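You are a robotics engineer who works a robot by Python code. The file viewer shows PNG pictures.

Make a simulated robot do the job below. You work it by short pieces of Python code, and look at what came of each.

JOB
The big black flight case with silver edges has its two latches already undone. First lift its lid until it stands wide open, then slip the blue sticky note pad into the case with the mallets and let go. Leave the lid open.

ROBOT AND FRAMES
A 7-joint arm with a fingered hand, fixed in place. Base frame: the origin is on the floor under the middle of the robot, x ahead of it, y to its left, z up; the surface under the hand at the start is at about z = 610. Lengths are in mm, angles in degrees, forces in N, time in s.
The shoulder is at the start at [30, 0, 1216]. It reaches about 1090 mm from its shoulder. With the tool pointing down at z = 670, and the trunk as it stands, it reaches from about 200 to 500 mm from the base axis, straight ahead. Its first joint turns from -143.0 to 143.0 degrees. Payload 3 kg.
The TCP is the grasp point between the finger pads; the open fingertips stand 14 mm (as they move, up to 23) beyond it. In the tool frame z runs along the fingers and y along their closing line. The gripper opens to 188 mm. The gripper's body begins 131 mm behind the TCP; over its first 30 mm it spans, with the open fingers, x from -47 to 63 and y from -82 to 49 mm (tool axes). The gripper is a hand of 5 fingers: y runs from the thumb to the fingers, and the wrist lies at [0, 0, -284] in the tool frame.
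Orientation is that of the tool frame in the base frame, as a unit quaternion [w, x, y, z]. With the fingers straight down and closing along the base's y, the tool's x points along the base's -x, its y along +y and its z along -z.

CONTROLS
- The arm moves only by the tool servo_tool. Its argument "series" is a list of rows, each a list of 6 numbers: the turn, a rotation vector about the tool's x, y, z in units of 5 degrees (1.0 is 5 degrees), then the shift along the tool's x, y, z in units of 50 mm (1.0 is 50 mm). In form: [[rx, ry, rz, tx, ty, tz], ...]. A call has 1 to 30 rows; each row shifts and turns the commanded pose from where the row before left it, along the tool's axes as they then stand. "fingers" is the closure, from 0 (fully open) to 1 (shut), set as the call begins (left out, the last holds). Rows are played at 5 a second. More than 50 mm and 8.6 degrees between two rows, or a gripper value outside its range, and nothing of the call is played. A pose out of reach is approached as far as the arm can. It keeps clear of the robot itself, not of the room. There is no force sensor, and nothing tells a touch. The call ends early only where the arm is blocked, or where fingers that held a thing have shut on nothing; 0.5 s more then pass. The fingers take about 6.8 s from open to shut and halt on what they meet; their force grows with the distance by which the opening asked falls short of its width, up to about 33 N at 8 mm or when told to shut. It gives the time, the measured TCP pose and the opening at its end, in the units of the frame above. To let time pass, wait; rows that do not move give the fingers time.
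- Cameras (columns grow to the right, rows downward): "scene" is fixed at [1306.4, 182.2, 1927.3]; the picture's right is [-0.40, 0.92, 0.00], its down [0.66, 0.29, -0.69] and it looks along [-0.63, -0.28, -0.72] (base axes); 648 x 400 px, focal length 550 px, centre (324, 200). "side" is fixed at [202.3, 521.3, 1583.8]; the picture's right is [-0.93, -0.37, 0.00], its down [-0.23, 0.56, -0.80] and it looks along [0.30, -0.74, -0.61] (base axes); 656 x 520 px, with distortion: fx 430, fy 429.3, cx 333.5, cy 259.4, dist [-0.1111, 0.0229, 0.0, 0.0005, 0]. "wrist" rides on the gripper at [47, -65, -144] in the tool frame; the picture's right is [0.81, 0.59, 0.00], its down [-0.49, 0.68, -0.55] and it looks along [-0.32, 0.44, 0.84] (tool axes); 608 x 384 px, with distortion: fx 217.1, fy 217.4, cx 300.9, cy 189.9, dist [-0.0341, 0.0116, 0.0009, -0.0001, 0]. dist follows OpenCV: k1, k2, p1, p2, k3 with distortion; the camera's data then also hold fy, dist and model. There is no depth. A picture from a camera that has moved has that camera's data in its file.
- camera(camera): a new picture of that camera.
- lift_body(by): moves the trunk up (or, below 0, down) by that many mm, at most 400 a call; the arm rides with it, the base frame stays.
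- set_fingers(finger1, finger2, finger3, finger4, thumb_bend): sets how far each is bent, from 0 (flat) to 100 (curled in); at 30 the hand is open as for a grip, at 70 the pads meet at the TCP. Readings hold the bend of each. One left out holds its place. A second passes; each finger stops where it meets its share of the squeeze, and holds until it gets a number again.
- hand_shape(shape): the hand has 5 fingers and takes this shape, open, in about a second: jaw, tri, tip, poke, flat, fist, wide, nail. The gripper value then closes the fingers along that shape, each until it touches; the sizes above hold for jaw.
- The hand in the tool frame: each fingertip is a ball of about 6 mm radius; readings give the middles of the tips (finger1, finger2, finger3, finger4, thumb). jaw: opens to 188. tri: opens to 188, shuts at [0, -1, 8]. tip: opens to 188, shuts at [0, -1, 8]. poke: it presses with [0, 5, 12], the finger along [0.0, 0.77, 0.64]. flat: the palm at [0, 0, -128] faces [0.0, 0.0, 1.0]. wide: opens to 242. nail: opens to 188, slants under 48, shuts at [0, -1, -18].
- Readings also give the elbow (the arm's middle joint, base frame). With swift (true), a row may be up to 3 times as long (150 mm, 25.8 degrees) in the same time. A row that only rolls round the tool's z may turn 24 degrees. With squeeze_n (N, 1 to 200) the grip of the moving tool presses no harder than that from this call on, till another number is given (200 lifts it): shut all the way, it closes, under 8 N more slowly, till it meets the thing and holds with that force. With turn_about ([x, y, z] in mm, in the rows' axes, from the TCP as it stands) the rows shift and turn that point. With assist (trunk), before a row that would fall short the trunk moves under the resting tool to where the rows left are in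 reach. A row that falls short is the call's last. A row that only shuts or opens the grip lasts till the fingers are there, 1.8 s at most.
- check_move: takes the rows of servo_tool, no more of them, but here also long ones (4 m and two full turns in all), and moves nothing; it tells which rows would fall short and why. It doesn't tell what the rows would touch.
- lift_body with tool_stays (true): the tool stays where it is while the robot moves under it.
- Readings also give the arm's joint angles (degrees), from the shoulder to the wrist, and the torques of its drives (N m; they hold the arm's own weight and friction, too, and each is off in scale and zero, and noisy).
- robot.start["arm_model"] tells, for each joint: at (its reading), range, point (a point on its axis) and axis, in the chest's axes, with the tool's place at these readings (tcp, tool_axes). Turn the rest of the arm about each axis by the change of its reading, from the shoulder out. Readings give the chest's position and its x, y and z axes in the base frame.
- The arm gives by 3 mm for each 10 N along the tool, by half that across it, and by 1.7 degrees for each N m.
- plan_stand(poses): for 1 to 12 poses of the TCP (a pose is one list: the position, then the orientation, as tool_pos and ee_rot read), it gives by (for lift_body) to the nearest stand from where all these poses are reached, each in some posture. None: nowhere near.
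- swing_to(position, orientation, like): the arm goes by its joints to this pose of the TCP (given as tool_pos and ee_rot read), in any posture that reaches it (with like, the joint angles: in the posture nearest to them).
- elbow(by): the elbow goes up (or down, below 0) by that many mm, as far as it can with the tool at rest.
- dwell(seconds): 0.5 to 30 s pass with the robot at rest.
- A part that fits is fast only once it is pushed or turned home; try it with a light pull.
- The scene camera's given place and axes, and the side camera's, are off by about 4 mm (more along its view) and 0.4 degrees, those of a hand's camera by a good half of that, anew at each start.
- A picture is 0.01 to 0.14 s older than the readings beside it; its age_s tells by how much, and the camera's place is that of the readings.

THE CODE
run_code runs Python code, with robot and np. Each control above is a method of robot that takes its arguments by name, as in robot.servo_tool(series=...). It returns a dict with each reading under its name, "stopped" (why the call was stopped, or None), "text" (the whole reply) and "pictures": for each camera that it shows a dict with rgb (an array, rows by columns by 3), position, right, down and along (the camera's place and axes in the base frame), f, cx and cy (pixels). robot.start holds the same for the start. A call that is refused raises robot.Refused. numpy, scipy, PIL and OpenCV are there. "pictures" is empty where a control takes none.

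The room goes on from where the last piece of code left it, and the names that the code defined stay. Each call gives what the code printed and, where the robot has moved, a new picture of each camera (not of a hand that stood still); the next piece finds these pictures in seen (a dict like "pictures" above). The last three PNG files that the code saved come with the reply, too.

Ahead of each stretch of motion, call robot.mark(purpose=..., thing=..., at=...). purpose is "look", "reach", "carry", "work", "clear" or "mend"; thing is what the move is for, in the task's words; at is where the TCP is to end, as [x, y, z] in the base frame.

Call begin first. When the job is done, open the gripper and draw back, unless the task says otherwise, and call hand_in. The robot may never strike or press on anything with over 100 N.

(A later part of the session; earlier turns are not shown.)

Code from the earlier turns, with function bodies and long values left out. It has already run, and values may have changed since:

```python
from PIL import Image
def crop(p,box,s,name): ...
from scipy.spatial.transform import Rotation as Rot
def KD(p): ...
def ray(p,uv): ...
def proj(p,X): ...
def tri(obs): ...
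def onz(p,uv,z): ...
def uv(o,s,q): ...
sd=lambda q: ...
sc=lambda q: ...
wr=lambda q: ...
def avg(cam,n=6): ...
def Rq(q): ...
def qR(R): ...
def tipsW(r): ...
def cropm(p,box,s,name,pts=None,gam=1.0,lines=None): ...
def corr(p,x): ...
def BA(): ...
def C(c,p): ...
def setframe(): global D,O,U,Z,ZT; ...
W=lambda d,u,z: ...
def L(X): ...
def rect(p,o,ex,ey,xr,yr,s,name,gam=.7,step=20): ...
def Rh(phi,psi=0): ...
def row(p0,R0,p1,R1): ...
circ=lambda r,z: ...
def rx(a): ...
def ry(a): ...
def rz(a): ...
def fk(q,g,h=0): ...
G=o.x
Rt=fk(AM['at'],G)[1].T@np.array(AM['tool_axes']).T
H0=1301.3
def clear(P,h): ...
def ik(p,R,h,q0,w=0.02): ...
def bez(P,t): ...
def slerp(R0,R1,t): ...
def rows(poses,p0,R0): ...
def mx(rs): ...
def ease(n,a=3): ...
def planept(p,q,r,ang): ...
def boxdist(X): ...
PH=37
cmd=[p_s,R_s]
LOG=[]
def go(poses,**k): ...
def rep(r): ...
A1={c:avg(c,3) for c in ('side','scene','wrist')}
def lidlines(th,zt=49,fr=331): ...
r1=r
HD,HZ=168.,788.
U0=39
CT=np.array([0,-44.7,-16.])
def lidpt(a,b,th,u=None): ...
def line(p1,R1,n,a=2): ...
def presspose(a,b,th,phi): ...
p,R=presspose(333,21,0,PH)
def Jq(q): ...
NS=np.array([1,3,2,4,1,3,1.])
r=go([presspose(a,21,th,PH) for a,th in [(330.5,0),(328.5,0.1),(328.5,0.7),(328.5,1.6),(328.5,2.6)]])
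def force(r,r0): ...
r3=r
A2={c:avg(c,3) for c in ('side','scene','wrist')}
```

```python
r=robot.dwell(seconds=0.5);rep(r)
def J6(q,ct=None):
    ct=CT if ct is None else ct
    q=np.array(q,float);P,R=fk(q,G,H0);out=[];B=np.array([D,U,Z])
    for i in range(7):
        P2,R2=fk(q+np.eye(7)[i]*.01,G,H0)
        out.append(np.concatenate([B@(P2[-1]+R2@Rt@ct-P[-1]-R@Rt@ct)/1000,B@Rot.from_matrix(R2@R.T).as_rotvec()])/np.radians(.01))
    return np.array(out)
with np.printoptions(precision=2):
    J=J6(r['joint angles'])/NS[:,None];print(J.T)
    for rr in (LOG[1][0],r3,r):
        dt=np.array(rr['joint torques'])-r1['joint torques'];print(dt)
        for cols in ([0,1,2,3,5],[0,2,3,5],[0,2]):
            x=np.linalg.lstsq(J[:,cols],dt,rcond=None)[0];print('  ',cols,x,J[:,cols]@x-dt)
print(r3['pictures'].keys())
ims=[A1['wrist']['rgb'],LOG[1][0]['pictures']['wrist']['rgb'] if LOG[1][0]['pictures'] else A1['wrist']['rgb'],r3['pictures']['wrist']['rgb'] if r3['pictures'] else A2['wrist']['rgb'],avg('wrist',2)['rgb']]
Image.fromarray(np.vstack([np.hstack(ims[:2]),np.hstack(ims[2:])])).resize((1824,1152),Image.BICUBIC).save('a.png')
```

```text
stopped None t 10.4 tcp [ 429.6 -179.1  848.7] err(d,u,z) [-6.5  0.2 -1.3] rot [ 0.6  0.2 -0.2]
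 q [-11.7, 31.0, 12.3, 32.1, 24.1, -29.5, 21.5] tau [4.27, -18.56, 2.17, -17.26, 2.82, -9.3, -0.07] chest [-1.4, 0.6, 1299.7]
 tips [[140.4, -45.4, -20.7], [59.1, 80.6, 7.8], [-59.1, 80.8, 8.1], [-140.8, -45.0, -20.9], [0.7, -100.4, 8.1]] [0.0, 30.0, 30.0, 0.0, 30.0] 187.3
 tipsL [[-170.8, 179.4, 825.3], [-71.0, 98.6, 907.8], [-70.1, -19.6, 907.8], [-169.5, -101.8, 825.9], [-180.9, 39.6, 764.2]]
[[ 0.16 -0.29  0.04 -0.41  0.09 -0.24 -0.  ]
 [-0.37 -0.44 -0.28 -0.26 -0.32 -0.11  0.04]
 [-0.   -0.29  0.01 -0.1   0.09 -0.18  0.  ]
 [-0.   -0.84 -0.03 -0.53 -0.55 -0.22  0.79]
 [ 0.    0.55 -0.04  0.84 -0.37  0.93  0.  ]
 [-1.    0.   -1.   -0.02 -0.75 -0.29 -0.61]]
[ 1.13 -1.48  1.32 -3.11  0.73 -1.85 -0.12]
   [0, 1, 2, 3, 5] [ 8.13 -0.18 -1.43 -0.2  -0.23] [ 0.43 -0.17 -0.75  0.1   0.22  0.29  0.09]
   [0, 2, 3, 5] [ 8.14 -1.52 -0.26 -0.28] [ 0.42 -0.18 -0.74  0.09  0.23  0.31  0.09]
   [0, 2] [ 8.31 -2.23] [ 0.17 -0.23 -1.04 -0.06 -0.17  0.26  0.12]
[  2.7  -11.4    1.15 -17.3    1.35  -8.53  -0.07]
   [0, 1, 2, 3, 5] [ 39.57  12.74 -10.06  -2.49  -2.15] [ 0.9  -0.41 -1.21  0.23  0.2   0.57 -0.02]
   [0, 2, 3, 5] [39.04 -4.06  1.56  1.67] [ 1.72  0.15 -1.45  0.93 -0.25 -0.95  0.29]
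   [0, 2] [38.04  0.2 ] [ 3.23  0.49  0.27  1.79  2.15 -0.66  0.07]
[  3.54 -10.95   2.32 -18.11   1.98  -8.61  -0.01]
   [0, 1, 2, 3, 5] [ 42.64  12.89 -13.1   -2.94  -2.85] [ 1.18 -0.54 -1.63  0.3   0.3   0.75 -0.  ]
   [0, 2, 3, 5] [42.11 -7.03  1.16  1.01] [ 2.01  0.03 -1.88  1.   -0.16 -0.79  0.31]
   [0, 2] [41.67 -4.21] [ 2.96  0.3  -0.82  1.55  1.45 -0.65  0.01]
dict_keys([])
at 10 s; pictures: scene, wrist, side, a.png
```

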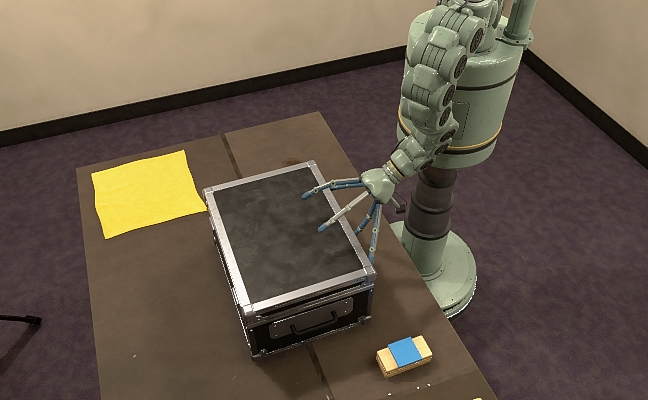

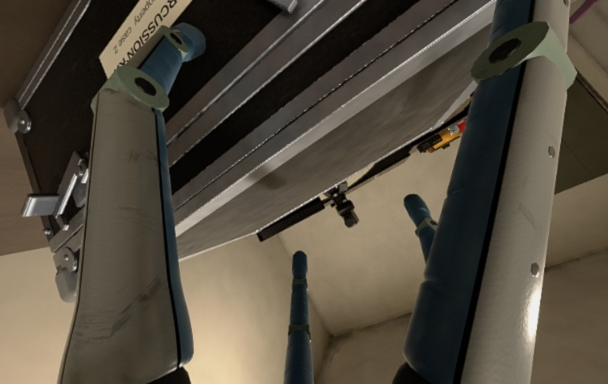

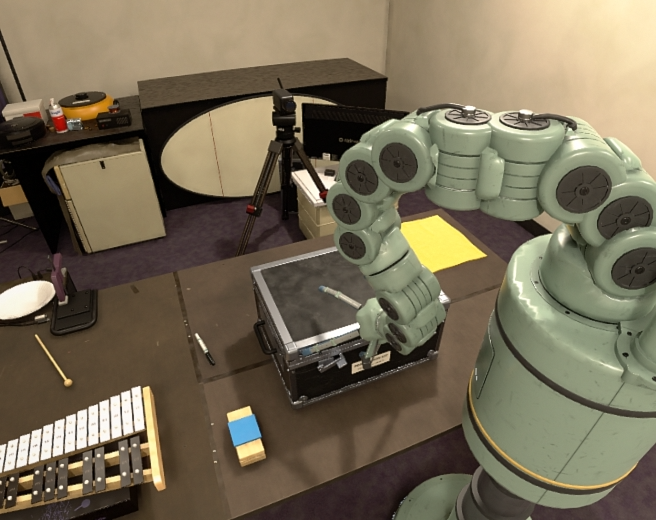

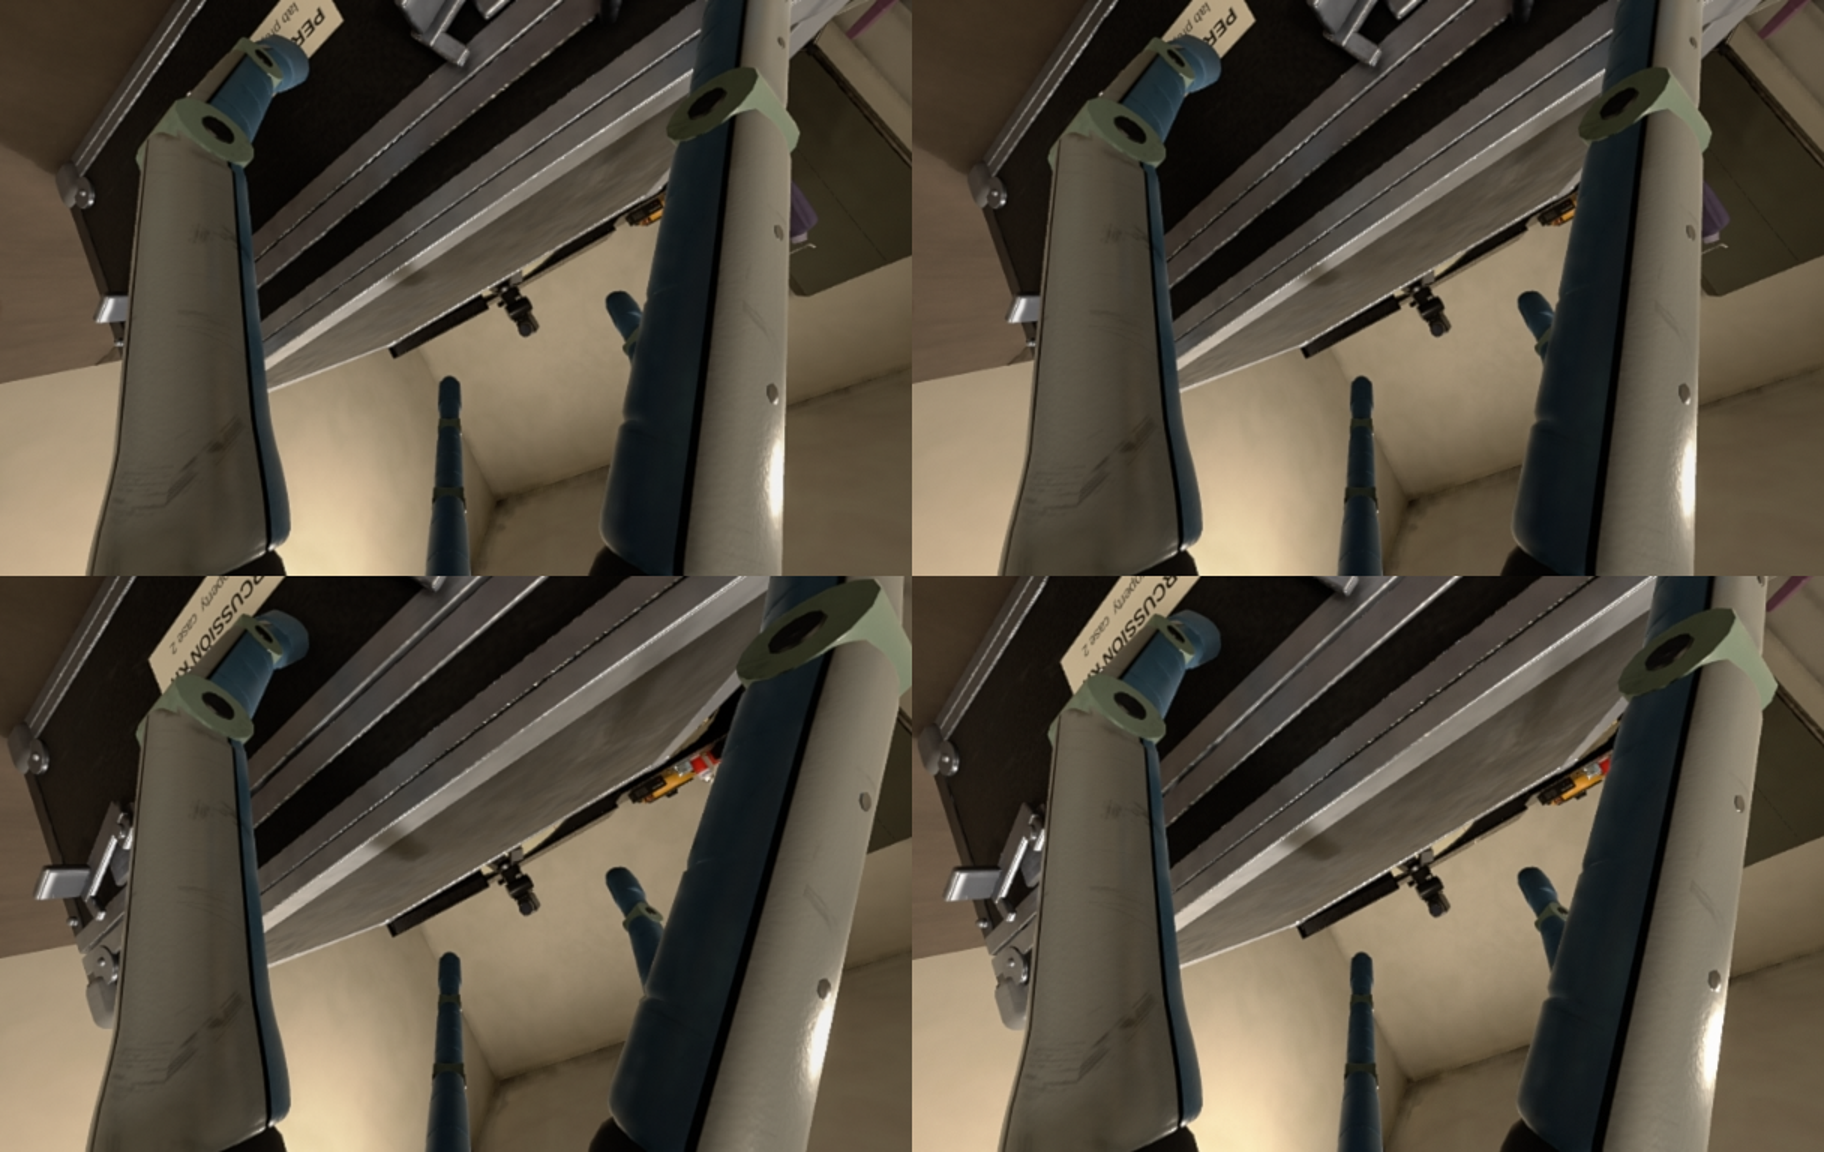

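```python
def segs(q,h=H0):
    q=np.radians(q);s,L1,s4,L2,L3,s6=G
    p=np.array([30,0,h-85.]);R=rz(-q[0]);out=[(0,p,np.array([0,0,-1.]))]
    for l,j,ax in [(85,1,1),(s,1,1),(s,1,1),(s,2,0),(s,2,0),(L1,3,1),(s4,3,1),(s4,3,1),(s4,3,1),(L2,4,2),(L3,5,1),(s6,5,1),(s6,5,1),(60,6,2)]:
        p=p+l*R[:,2];out.append((j,p,R[:,ax].copy()));R=R@[rx,ry,rz][ax](q[j])
    return out,p,R
def Jh(q,X,mode):
    sg,_,_=segs(q);B=np.array([D,U,Z]);out=[]
    for j in range(7):
        a=np.array([np.concatenate([B@np.cross(ax,X-p)/1000,B@ax]) for k,p,ax in sg if k==j])
        out.append({'first':a[0],'last':a[-1],'mean':a.mean(0),'sum':a.sum(0)}[mode])
    return np.array(out)
r4=r
with np.printoptions(precision=2):
  for mode in ('first','last','mean','sum'):
    for rr in (r3,r4):
        X=tipsW(rr)[[0,3]].mean(0);J=Jh(rr['joint angles'],X,mode)
        dt=np.array(rr['joint torques'])-r1['joint torques']
        wt=1/np.array([1,1,1,1,.4,.5,.1])
        for cols in ([0,1,2,3,5],):
            x=np.linalg.lstsq(J[:,cols]*wt[:,None],dt*wt,rcond=None)[0];print(mode,x,J[:,cols]@x-dt)
```

```text
first [31.74 19.81 -5.56 -4.47 -4.13] [-0.83  0.86 -1.08 -0.06  0.24 -0.21  0.02]
first [34.84 20.15 -8.78 -4.88 -4.78] [-0.65  0.85 -1.5  -0.06  0.27 -0.19  0.02]
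last [45.38 -1.43 -6.17  1.71  2.31] [ 2.62 -1.54 -2.48  1.77 -0.05  0.28 -0.  ]
last [48.57 -3.51 -8.43  1.99  2.36] [ 3.   -1.77 -3.11  2.04 -0.03  0.34 -0.  ]
mean [39.59 10.65 -8.56 -1.8  -1.34] [ 0.96 -0.42 -1.36  0.23  0.04  0.15  0.  ]
mean [ 42.9    9.62 -11.44  -1.82  -1.59] [ 1.27 -0.56 -1.86  0.31  0.06  0.21  0.  ]
sum [10.07  0.75  3.18 -0.43 -0.38] [-1.01  0.23  0.05 -0.09  0.12 -0.05  0.01]
sum [11.37 -0.09  2.81 -0.53 -0.67] [-1.05  0.24  0.03 -0.1   0.13 -0.05  0.01]
at 10 s; pictures: none, as the robot has not moved
```

```python
wa=avg('wrist',2)
r=robot.dwell(seconds=0.5);rep(r);wb=avg('wrist',2)
r5=r
ims=[]
for w in (A1['wrist'],A2['wrist'],wa,wb):
    rect(C('wrist',w),W(-164,0,0),U,Z,(80,30),(850,760),8,'t.png');ims.append(np.array(Image.open('t.png')))
Image.fromarray(np.hstack(ims)).save('t.png')
```

```text
stopped None t 10.9 tcp [ 429.3 -179.   848.6] err(d,u,z) [-6.8  0.1 -1.4] rot [ 0.5 -0.  -0.1]
 q [-11.9, 31.0, 12.3, 32.1, 24.2, -29.5, 21.4] tau [4.56, -19.05, 2.27, -17.96, 3.01, -10.01, -0.05] chest [-1.4, 0.6, 1299.7]
 tips [[139.5, -45.8, -20.0], [59.1, 80.6, 7.8], [-59.1, 80.8, 8.1], [-139.8, -46.5, -20.4], [0.7, -100.4, 8.1]] [0.0, 30.0, 30.0, 0.0, 30.0] 187.3
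 tipsL [[-170.3, 178.4, 824.2], [-71.2, 98.4, 907.6], [-70.6, -19.8, 907.9], [-170.7, -100.9, 824.4], [-181.1, 39.5, 764.0]]
at 11 s; pictures: scene, wrist, side, t.png
```

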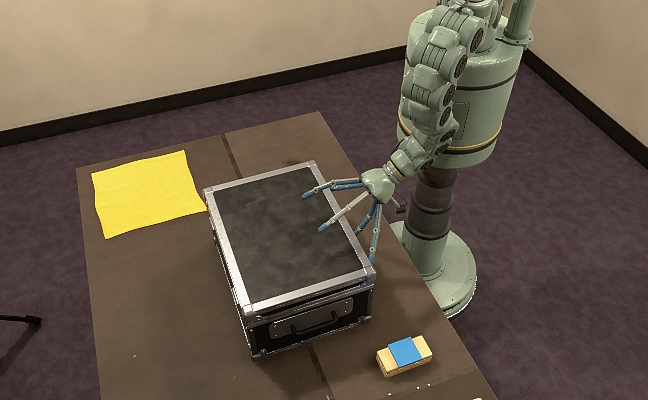

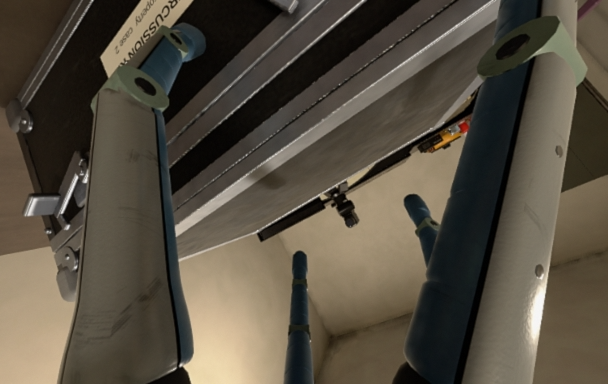

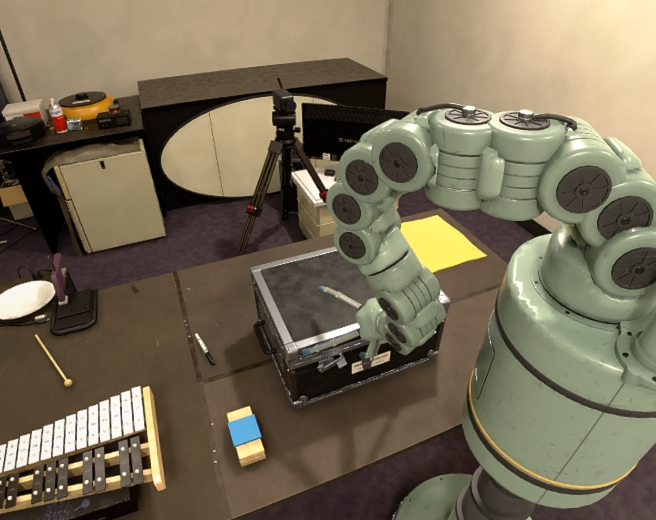

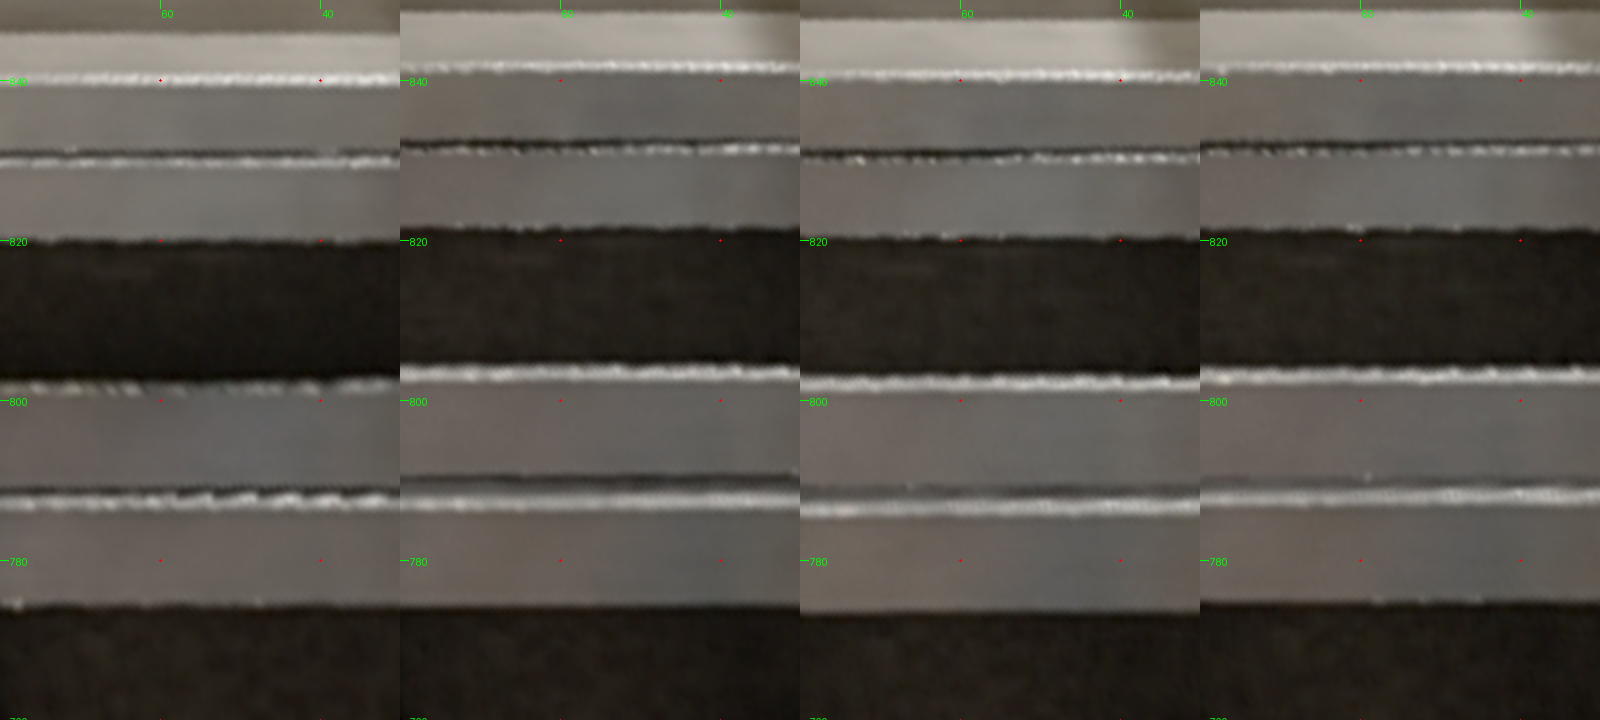

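```python
r=go([presspose(328.5,21,th,PH) for th in (2.9,3.3,3.8)]);r6=r
wc=avg('wrist',2)
ims=[]
for w in (wb,wc):
    rect(C('wrist',w),W(-164,0,0),U,Z,(80,30),(860,760),8,'t.png');ims.append(np.array(Image.open('t.png')))
Image.fromarray(np.hstack(ims)).save('t.png')
```

```text
stopped None t 12.1 tcp [ 431.1 -181.4  855.2] err(d,u,z) [-4.7 -0.4 -1.6] rot [ 0.7  0.3 -0.2]
 q [-10.2, 30.5, 11.8, 32.6, 23.9, -29.7, 20.6] tau [5.11, -20.14, 2.51, -20.71, 3.67, -11.39, -0.02] chest [-1.5, 0.8, 1299.7]
 tips [[139.9, -44.5, -20.2], [59.1, 80.6, 7.8], [-59.1, 80.8, 8.1], [-141.3, -46.0, -20.0], [0.7, -100.4, 8.1]] [0.0, 30.0, 30.0, 0.0, 30.0] 187.3
 tipsL [[-167.4, 178.3, 832.3], [-68.3, 98.1, 914.1], [-67.2, -20.1, 914.2], [-166.5, -102.9, 831.1], [-178.4, 39.0, 770.8]]
at 12 s; pictures: scene, wrist, side, t.png
```

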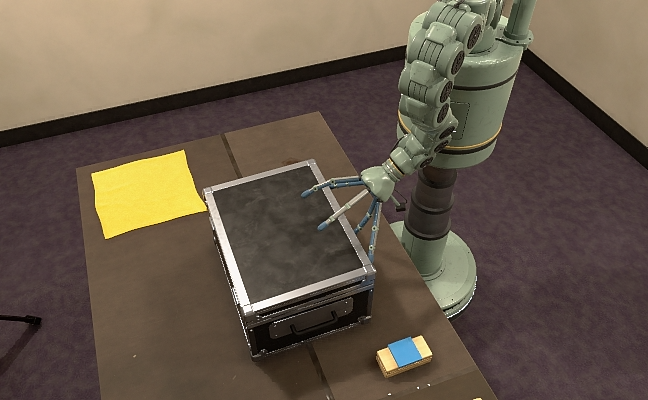

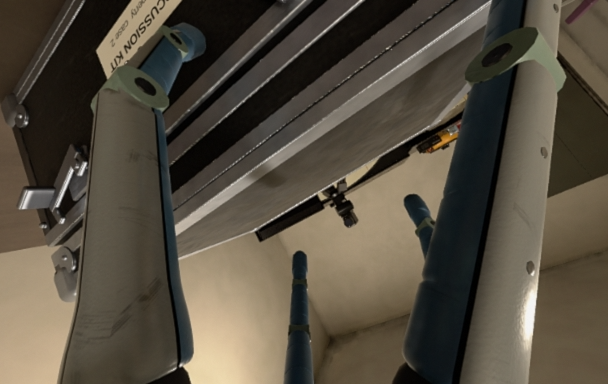

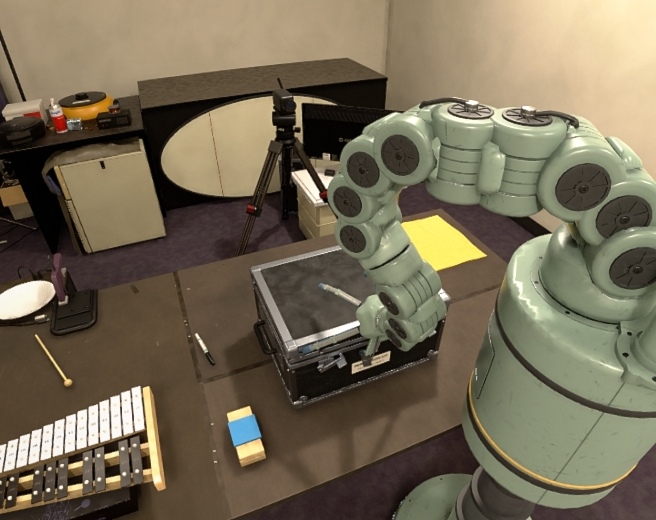

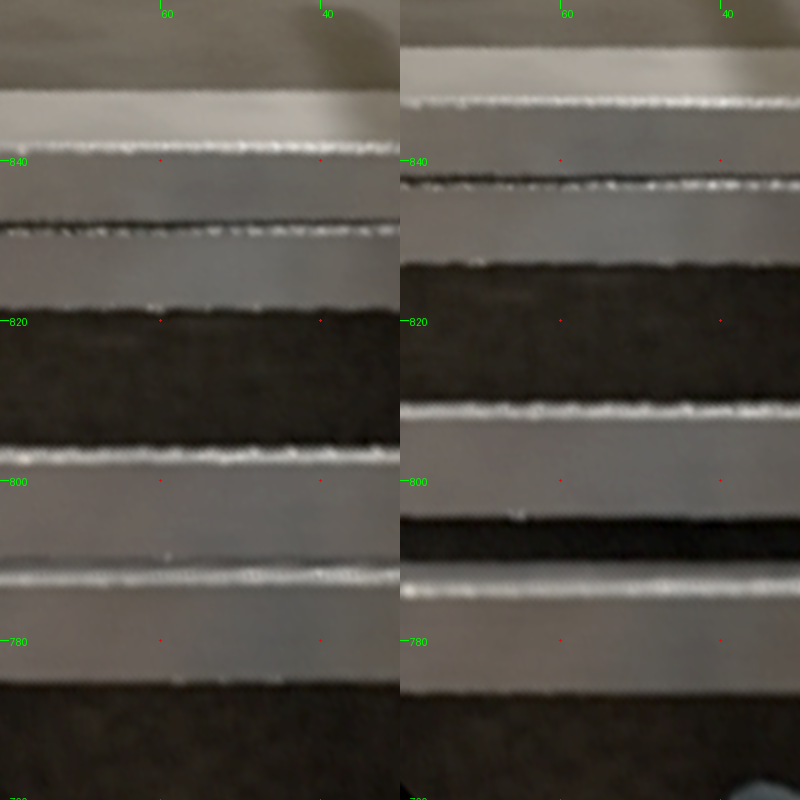

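```python
PHI=lambda th:np.interp(th,[0,8,14,20,28,42,60,75],[37,37,39,42,45,48,55,60])
q=np.array(r['joint angles'])
ps=[]
for th in (4,8,11,14,17,20,24,28,35,42,50,60):
    p,R=presspose(329,21,th,PHI(th));ps.append((p,R));q,e,c=ik(p,R,H0,q);print(th,PHI(th),q,round(e,1))
print(robot.check_move(series=rows(ps,*cmd))['text'])
```

```text
4 37.0 [-10.7  30.5  12.   32.4  24.6 -29.7  20.7] 0.0
8 37.0 [ -7.5  28.9  11.3  33.7  24.4 -30.3  18.4] 0.0
11 38.0 [ -4.1  27.3  10.7  34.6  23.7 -30.   15.8] 0.0
14 39.0 [ -1.1  25.8  10.2  35.3  23.1 -29.6  13.2] 0.0
17 40.5 [  2.   24.1   9.9  35.9  22.3 -28.5   9.8] 0.0
20 42.0 [  4.7  22.5   9.8  36.2  21.6 -27.2   6.3] 0.0
24 43.5 [  7.6  20.5  10.   36.4  21.4 -25.5   1.6] 0.0
28 45.0 [ 10.   18.7  10.5  36.2  21.8 -23.4  -3.5] 0.0
35 46.5 [ 12.8  16.3  11.5  35.5  24.1 -20.2 -12.2] 0.0
42 48.0 [ 14.4  14.5  12.5  33.9  28.7 -16.8 -22.2] 0.0
50 51.111111111111114 [ 15.   13.5  13.3  30.8  41.2 -12.  -39. ] 0.0
60 55.0 [ 12.4  13.9  16.2  25.5  74.9  -8.5 -79.6] 0.0
every row is in reach
fingertips at the last pose, as now bent (base frame): [[631.0, -185.0, 1086.0], [658.0, -327.0, 1136.0], [574.0, -410.0, 1136.0], [431.0, -382.0, 1087.0], [511.0, -263.0, 1032.0]]
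at 12 s; pictures: scene, wrist, side
```

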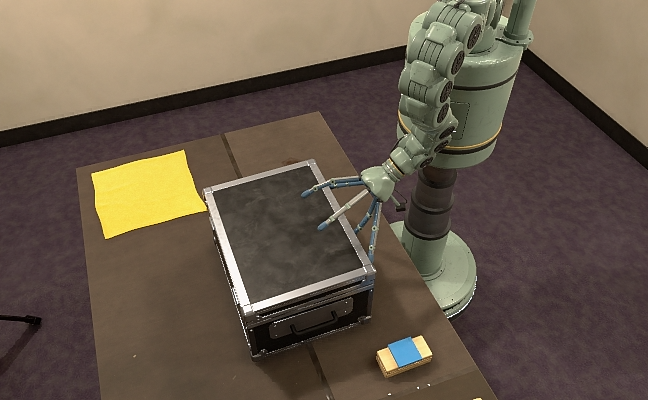

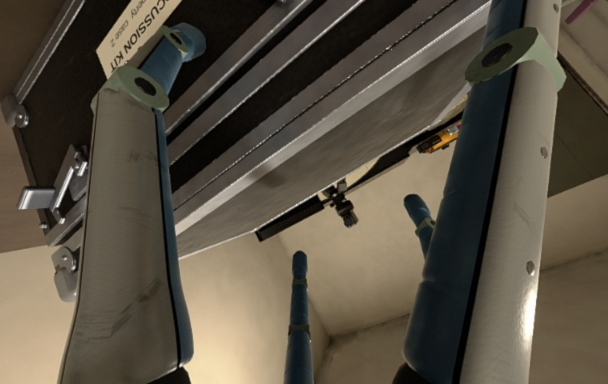

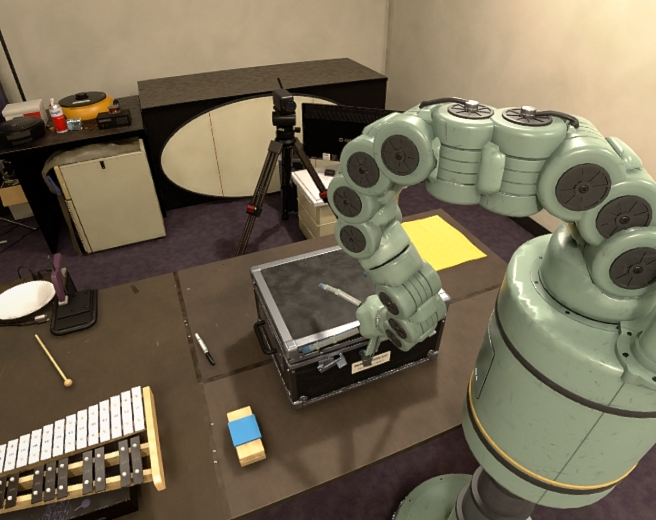

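```python
robot.mark(purpose='work',thing='lid of the flight case',at=[float(v) for v in presspose(328.5,21,19,PHI(19))[0]])
r=go([presspose(328.5,21,th,PHI(th)) for th in 3.8+(19-3.8)*ease(13,3)]);r7=r
def show(th,r):
    A={c:avg(c,2) for c in ('side','scene','wrist')}
    cropm(C('wrist',A['wrist']),(0,0,608,384),2,'a.png',tipsW(r)[1:],lines=lidlines(th,51,332),gam=.7)
    cropm(C('scene',A['scene']),(150,60,420,370),4,'b.png',tipsW(r),gam=.7,lines=lidlines(th,51,332))
    cropm(C('side',A['side']),(200,90,470,410),4,'c.png',tipsW(r),gam=.7,lines=lidlines(th,51,332))
    return A
def lidco(X,th):
    l=L(X);t=np.radians(th);d=HD-l[...,0];z=l[...,2]-HZ
    return np.stack([d*np.cos(t)+z*np.sin(t),-d*np.sin(t)+z*np.cos(t)],-1)
A=show(16.5,r);print(lidco(tipsW(r),16.5))
```

```text
stopped None t 15.2 tcp [ 444.6 -196.4  937.7] err(d,u,z) [-9.1 -1.4  0. ] rot [ 1.3 -0.  -0.2]
 q [3.5, 22.8, 6.0, 36.2, 25.6, -26.4, 13.2] tau [4.85, -25.14, -3.58, -29.96, 1.82, -14.13, 0.01] chest [-1.1, 0.5, 1300.8]
 tips [[138.0, -45.1, -18.5], [59.1, 80.6, 7.8], [-59.1, 80.8, 8.1], [-138.9, -44.9, -18.2], [0.7, -100.4, 8.1]] [0.0, 30.0, 30.0, 0.0, 30.0] 187.3
 tipsL [[-147.7, 175.5, 916.7], [-42.9, 97.0, 991.4], [-42.3, -21.2, 991.7], [-146.8, -101.4, 917.5], [-165.4, 38.0, 858.5]]
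[[339.3  33.8]
 [260.  135.1]
 [259.5 135.6]
 [338.6  34.8]
 [339.7 -27.1]]
at 15 s; pictures: scene, wrist, side, a.png, b.png, c.png
```

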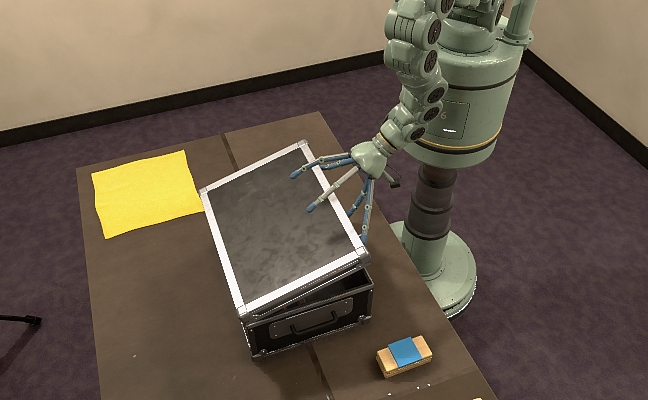

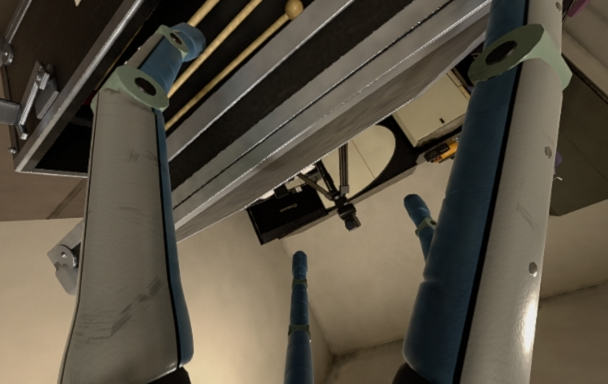

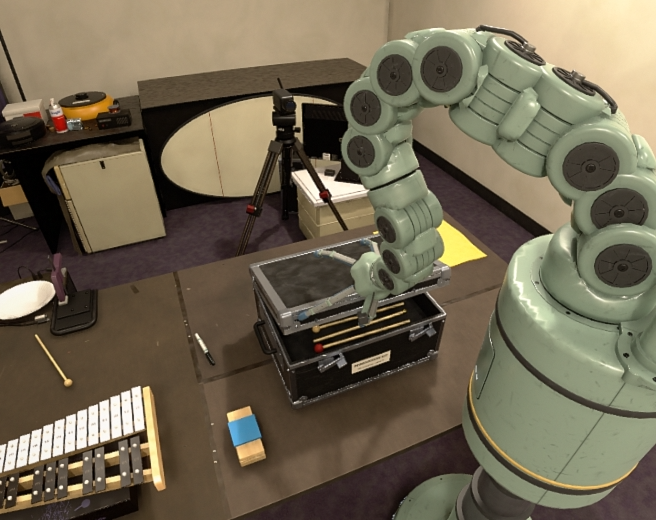

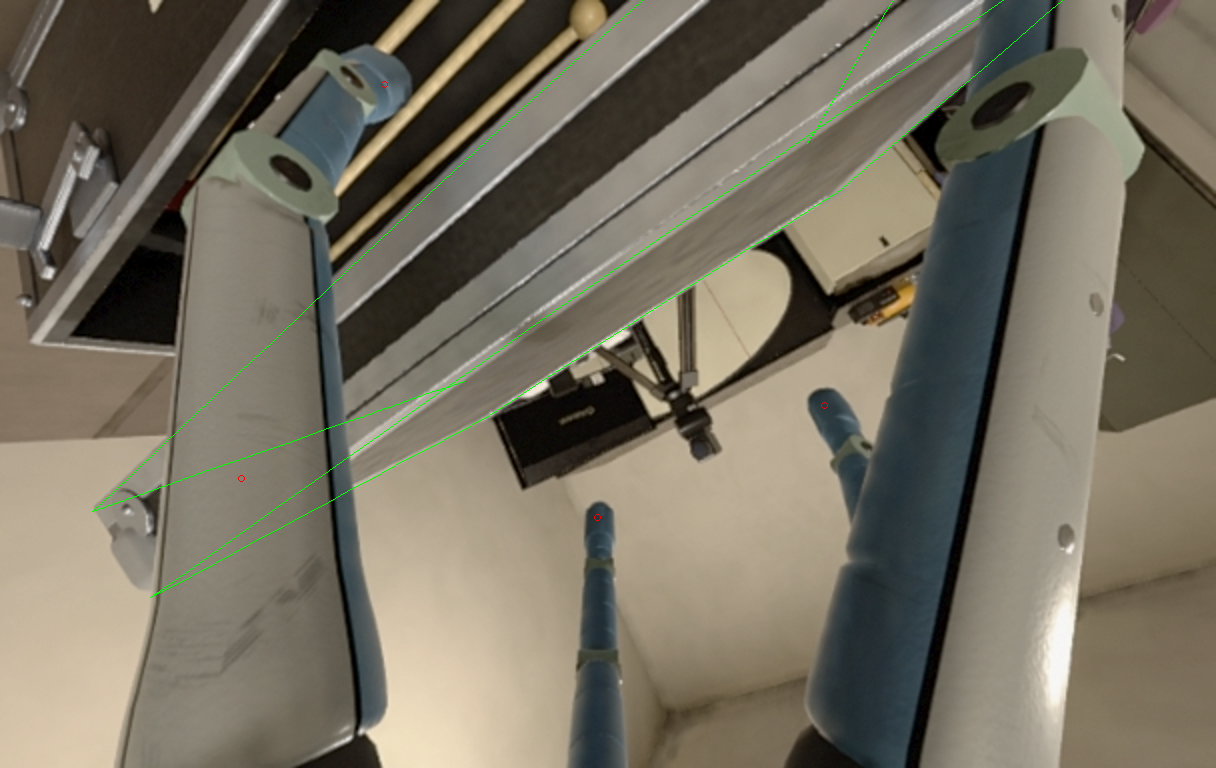

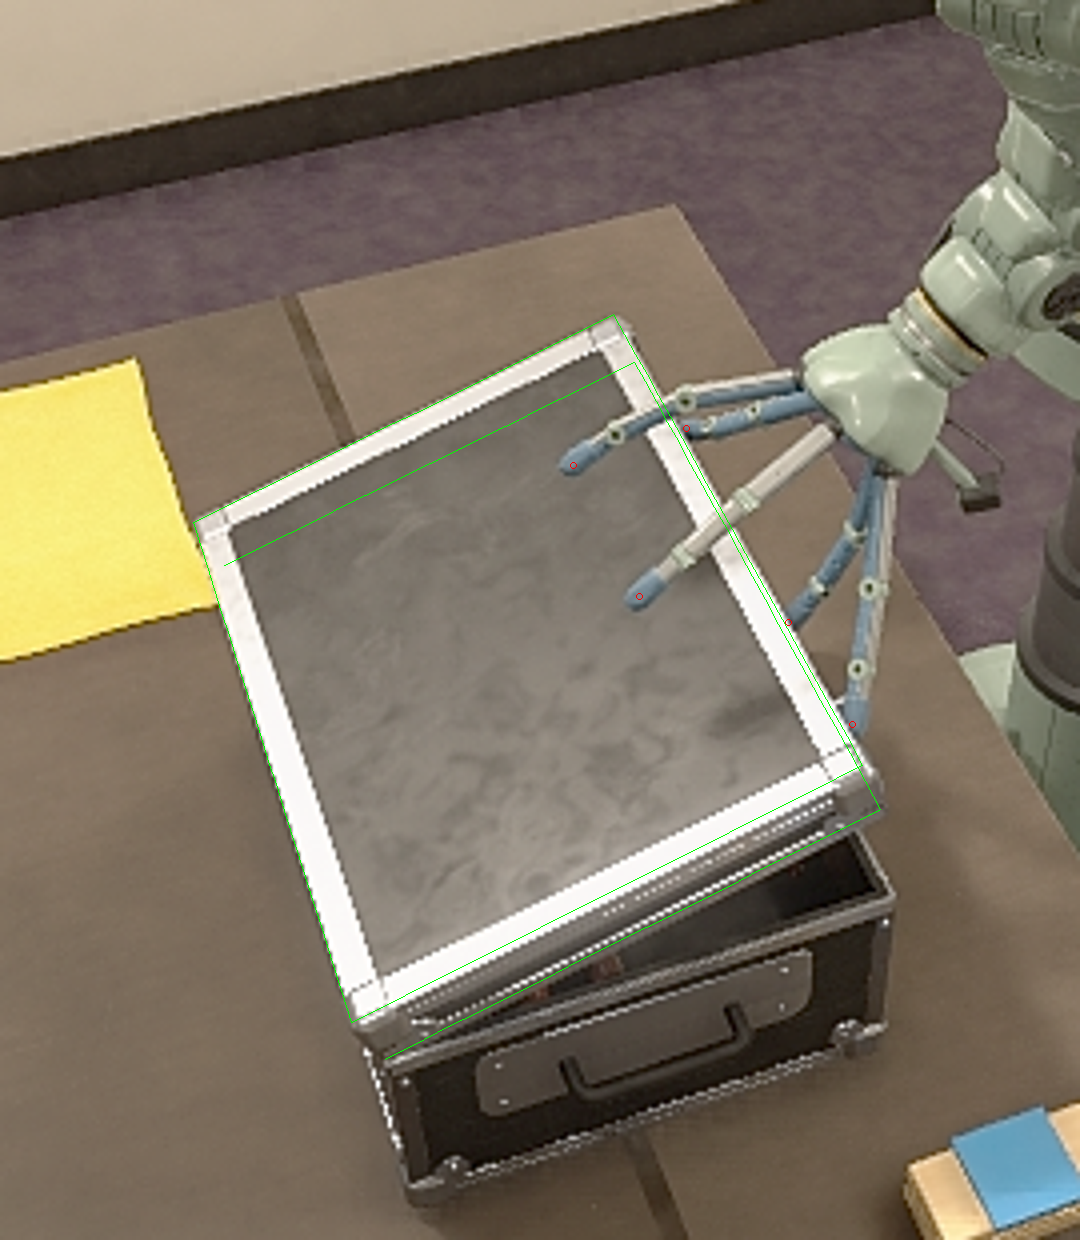

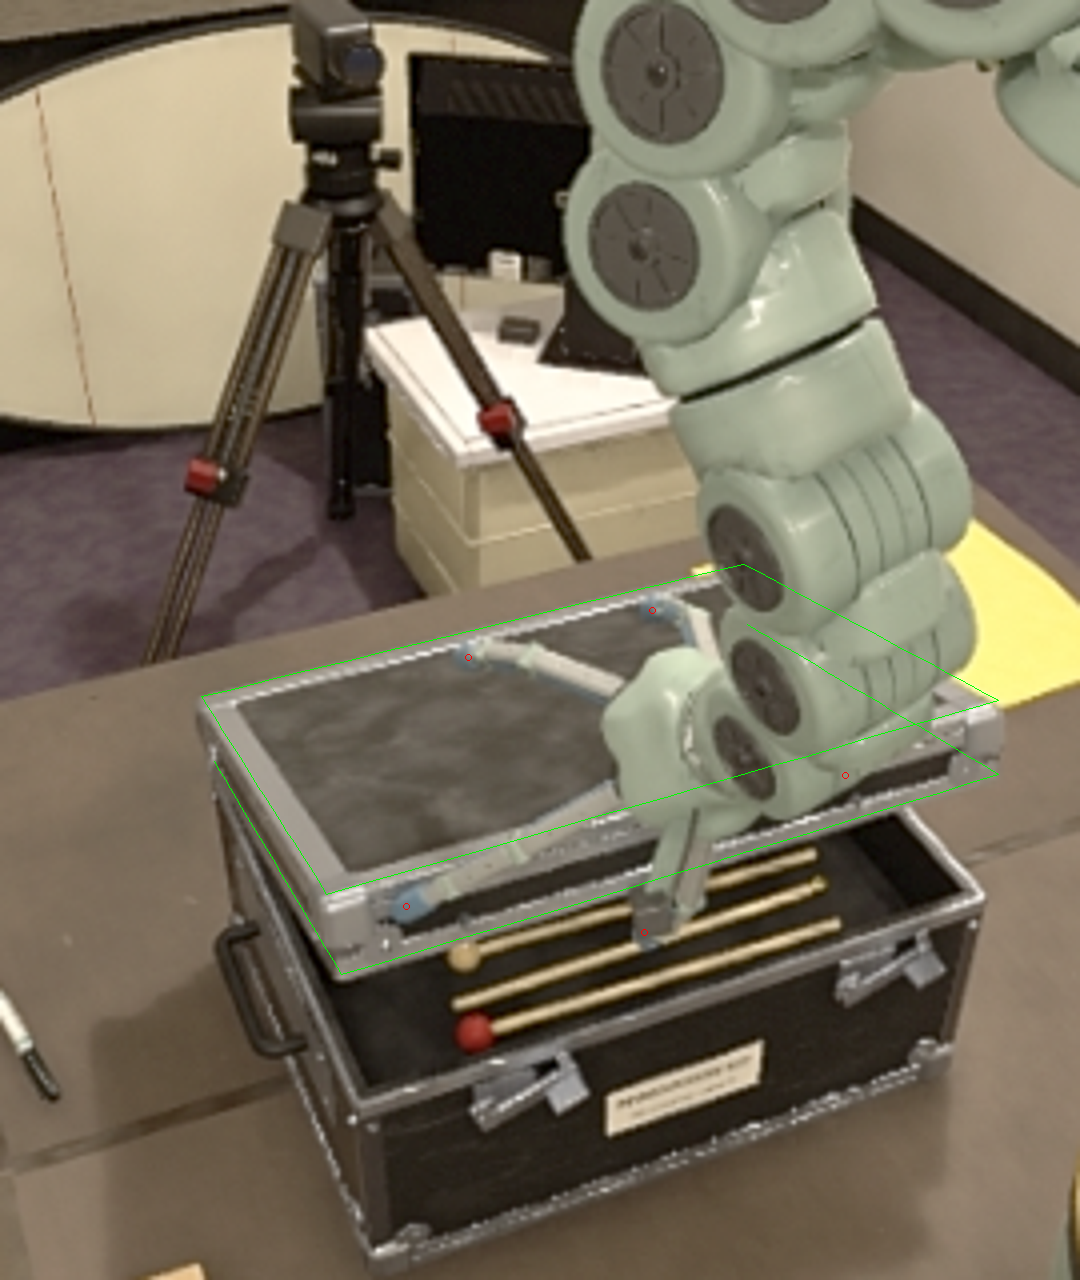

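```python
PHI2=lambda th:np.interp(th,[19,28,42],[PHI(19),45,46.5])
ths=19+(42-19)*ease(15,3)
ps=[presspose(np.interp(i,[0,2],[330,331.8]),21,th,PHI2(th)) for i,th in enumerate(ths)]
ck=robot.check_move(series=rows(ps,*cmd))['text'];print(ck)
robot.mark(purpose='work',thing='lid of the flight case',at=[float(v) for v in ps[-1][0]])
if ck.startswith('every'):
    r=go(ps);r8=r
    A=show(39.5,r);print(lidco(tipsW(r),39.5))
```

```text
every row is in reach
fingertips at the last pose, as now bent (base frame): [[569.0, -126.0, 1027.0], [590.0, -259.0, 1095.0], [507.0, -342.0, 1095.0], [374.0, -320.0, 1027.0], [456.0, -207.0, 970.0]]
stopped None t 18.8 tcp [ 498.2 -253.8 1043.6] err(d,u,z) [-3.6 -3.8 -1.2] rot [ 1.6 -0.4  0.8]
 q [16.0, 14.5, -2.6, 34.2, 29.1, -13.5, 5.8] tau [0.71, -18.92, -4.2, -18.63, -0.63, -9.37, -0.69] chest [-0.7, 0.8, 1300.4]
 tips [[136.6, -45.3, -17.7], [59.1, 80.6, 7.8], [-59.1, 80.8, 8.1], [-140.5, -45.9, -21.1], [0.5, -100.7, 6.5]] [0.0, 30.0, 30.0, 0.0, 30.0] 187.4
 tipsL [[-68.3, 172.5, 1027.1], [41.3, 93.1, 1091.9], [39.9, -25.0, 1091.3], [-75.0, -104.5, 1028.0], [-95.3, 37.0, 971.5]]
[[334.4  34.2]
 [291.1 153.9]
 [291.8 152.6]
 [340.1  30.6]
 [319.8 -25.9]]
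at 19 s; pictures: scene, wrist, side, a.png, b.png, c.png
```

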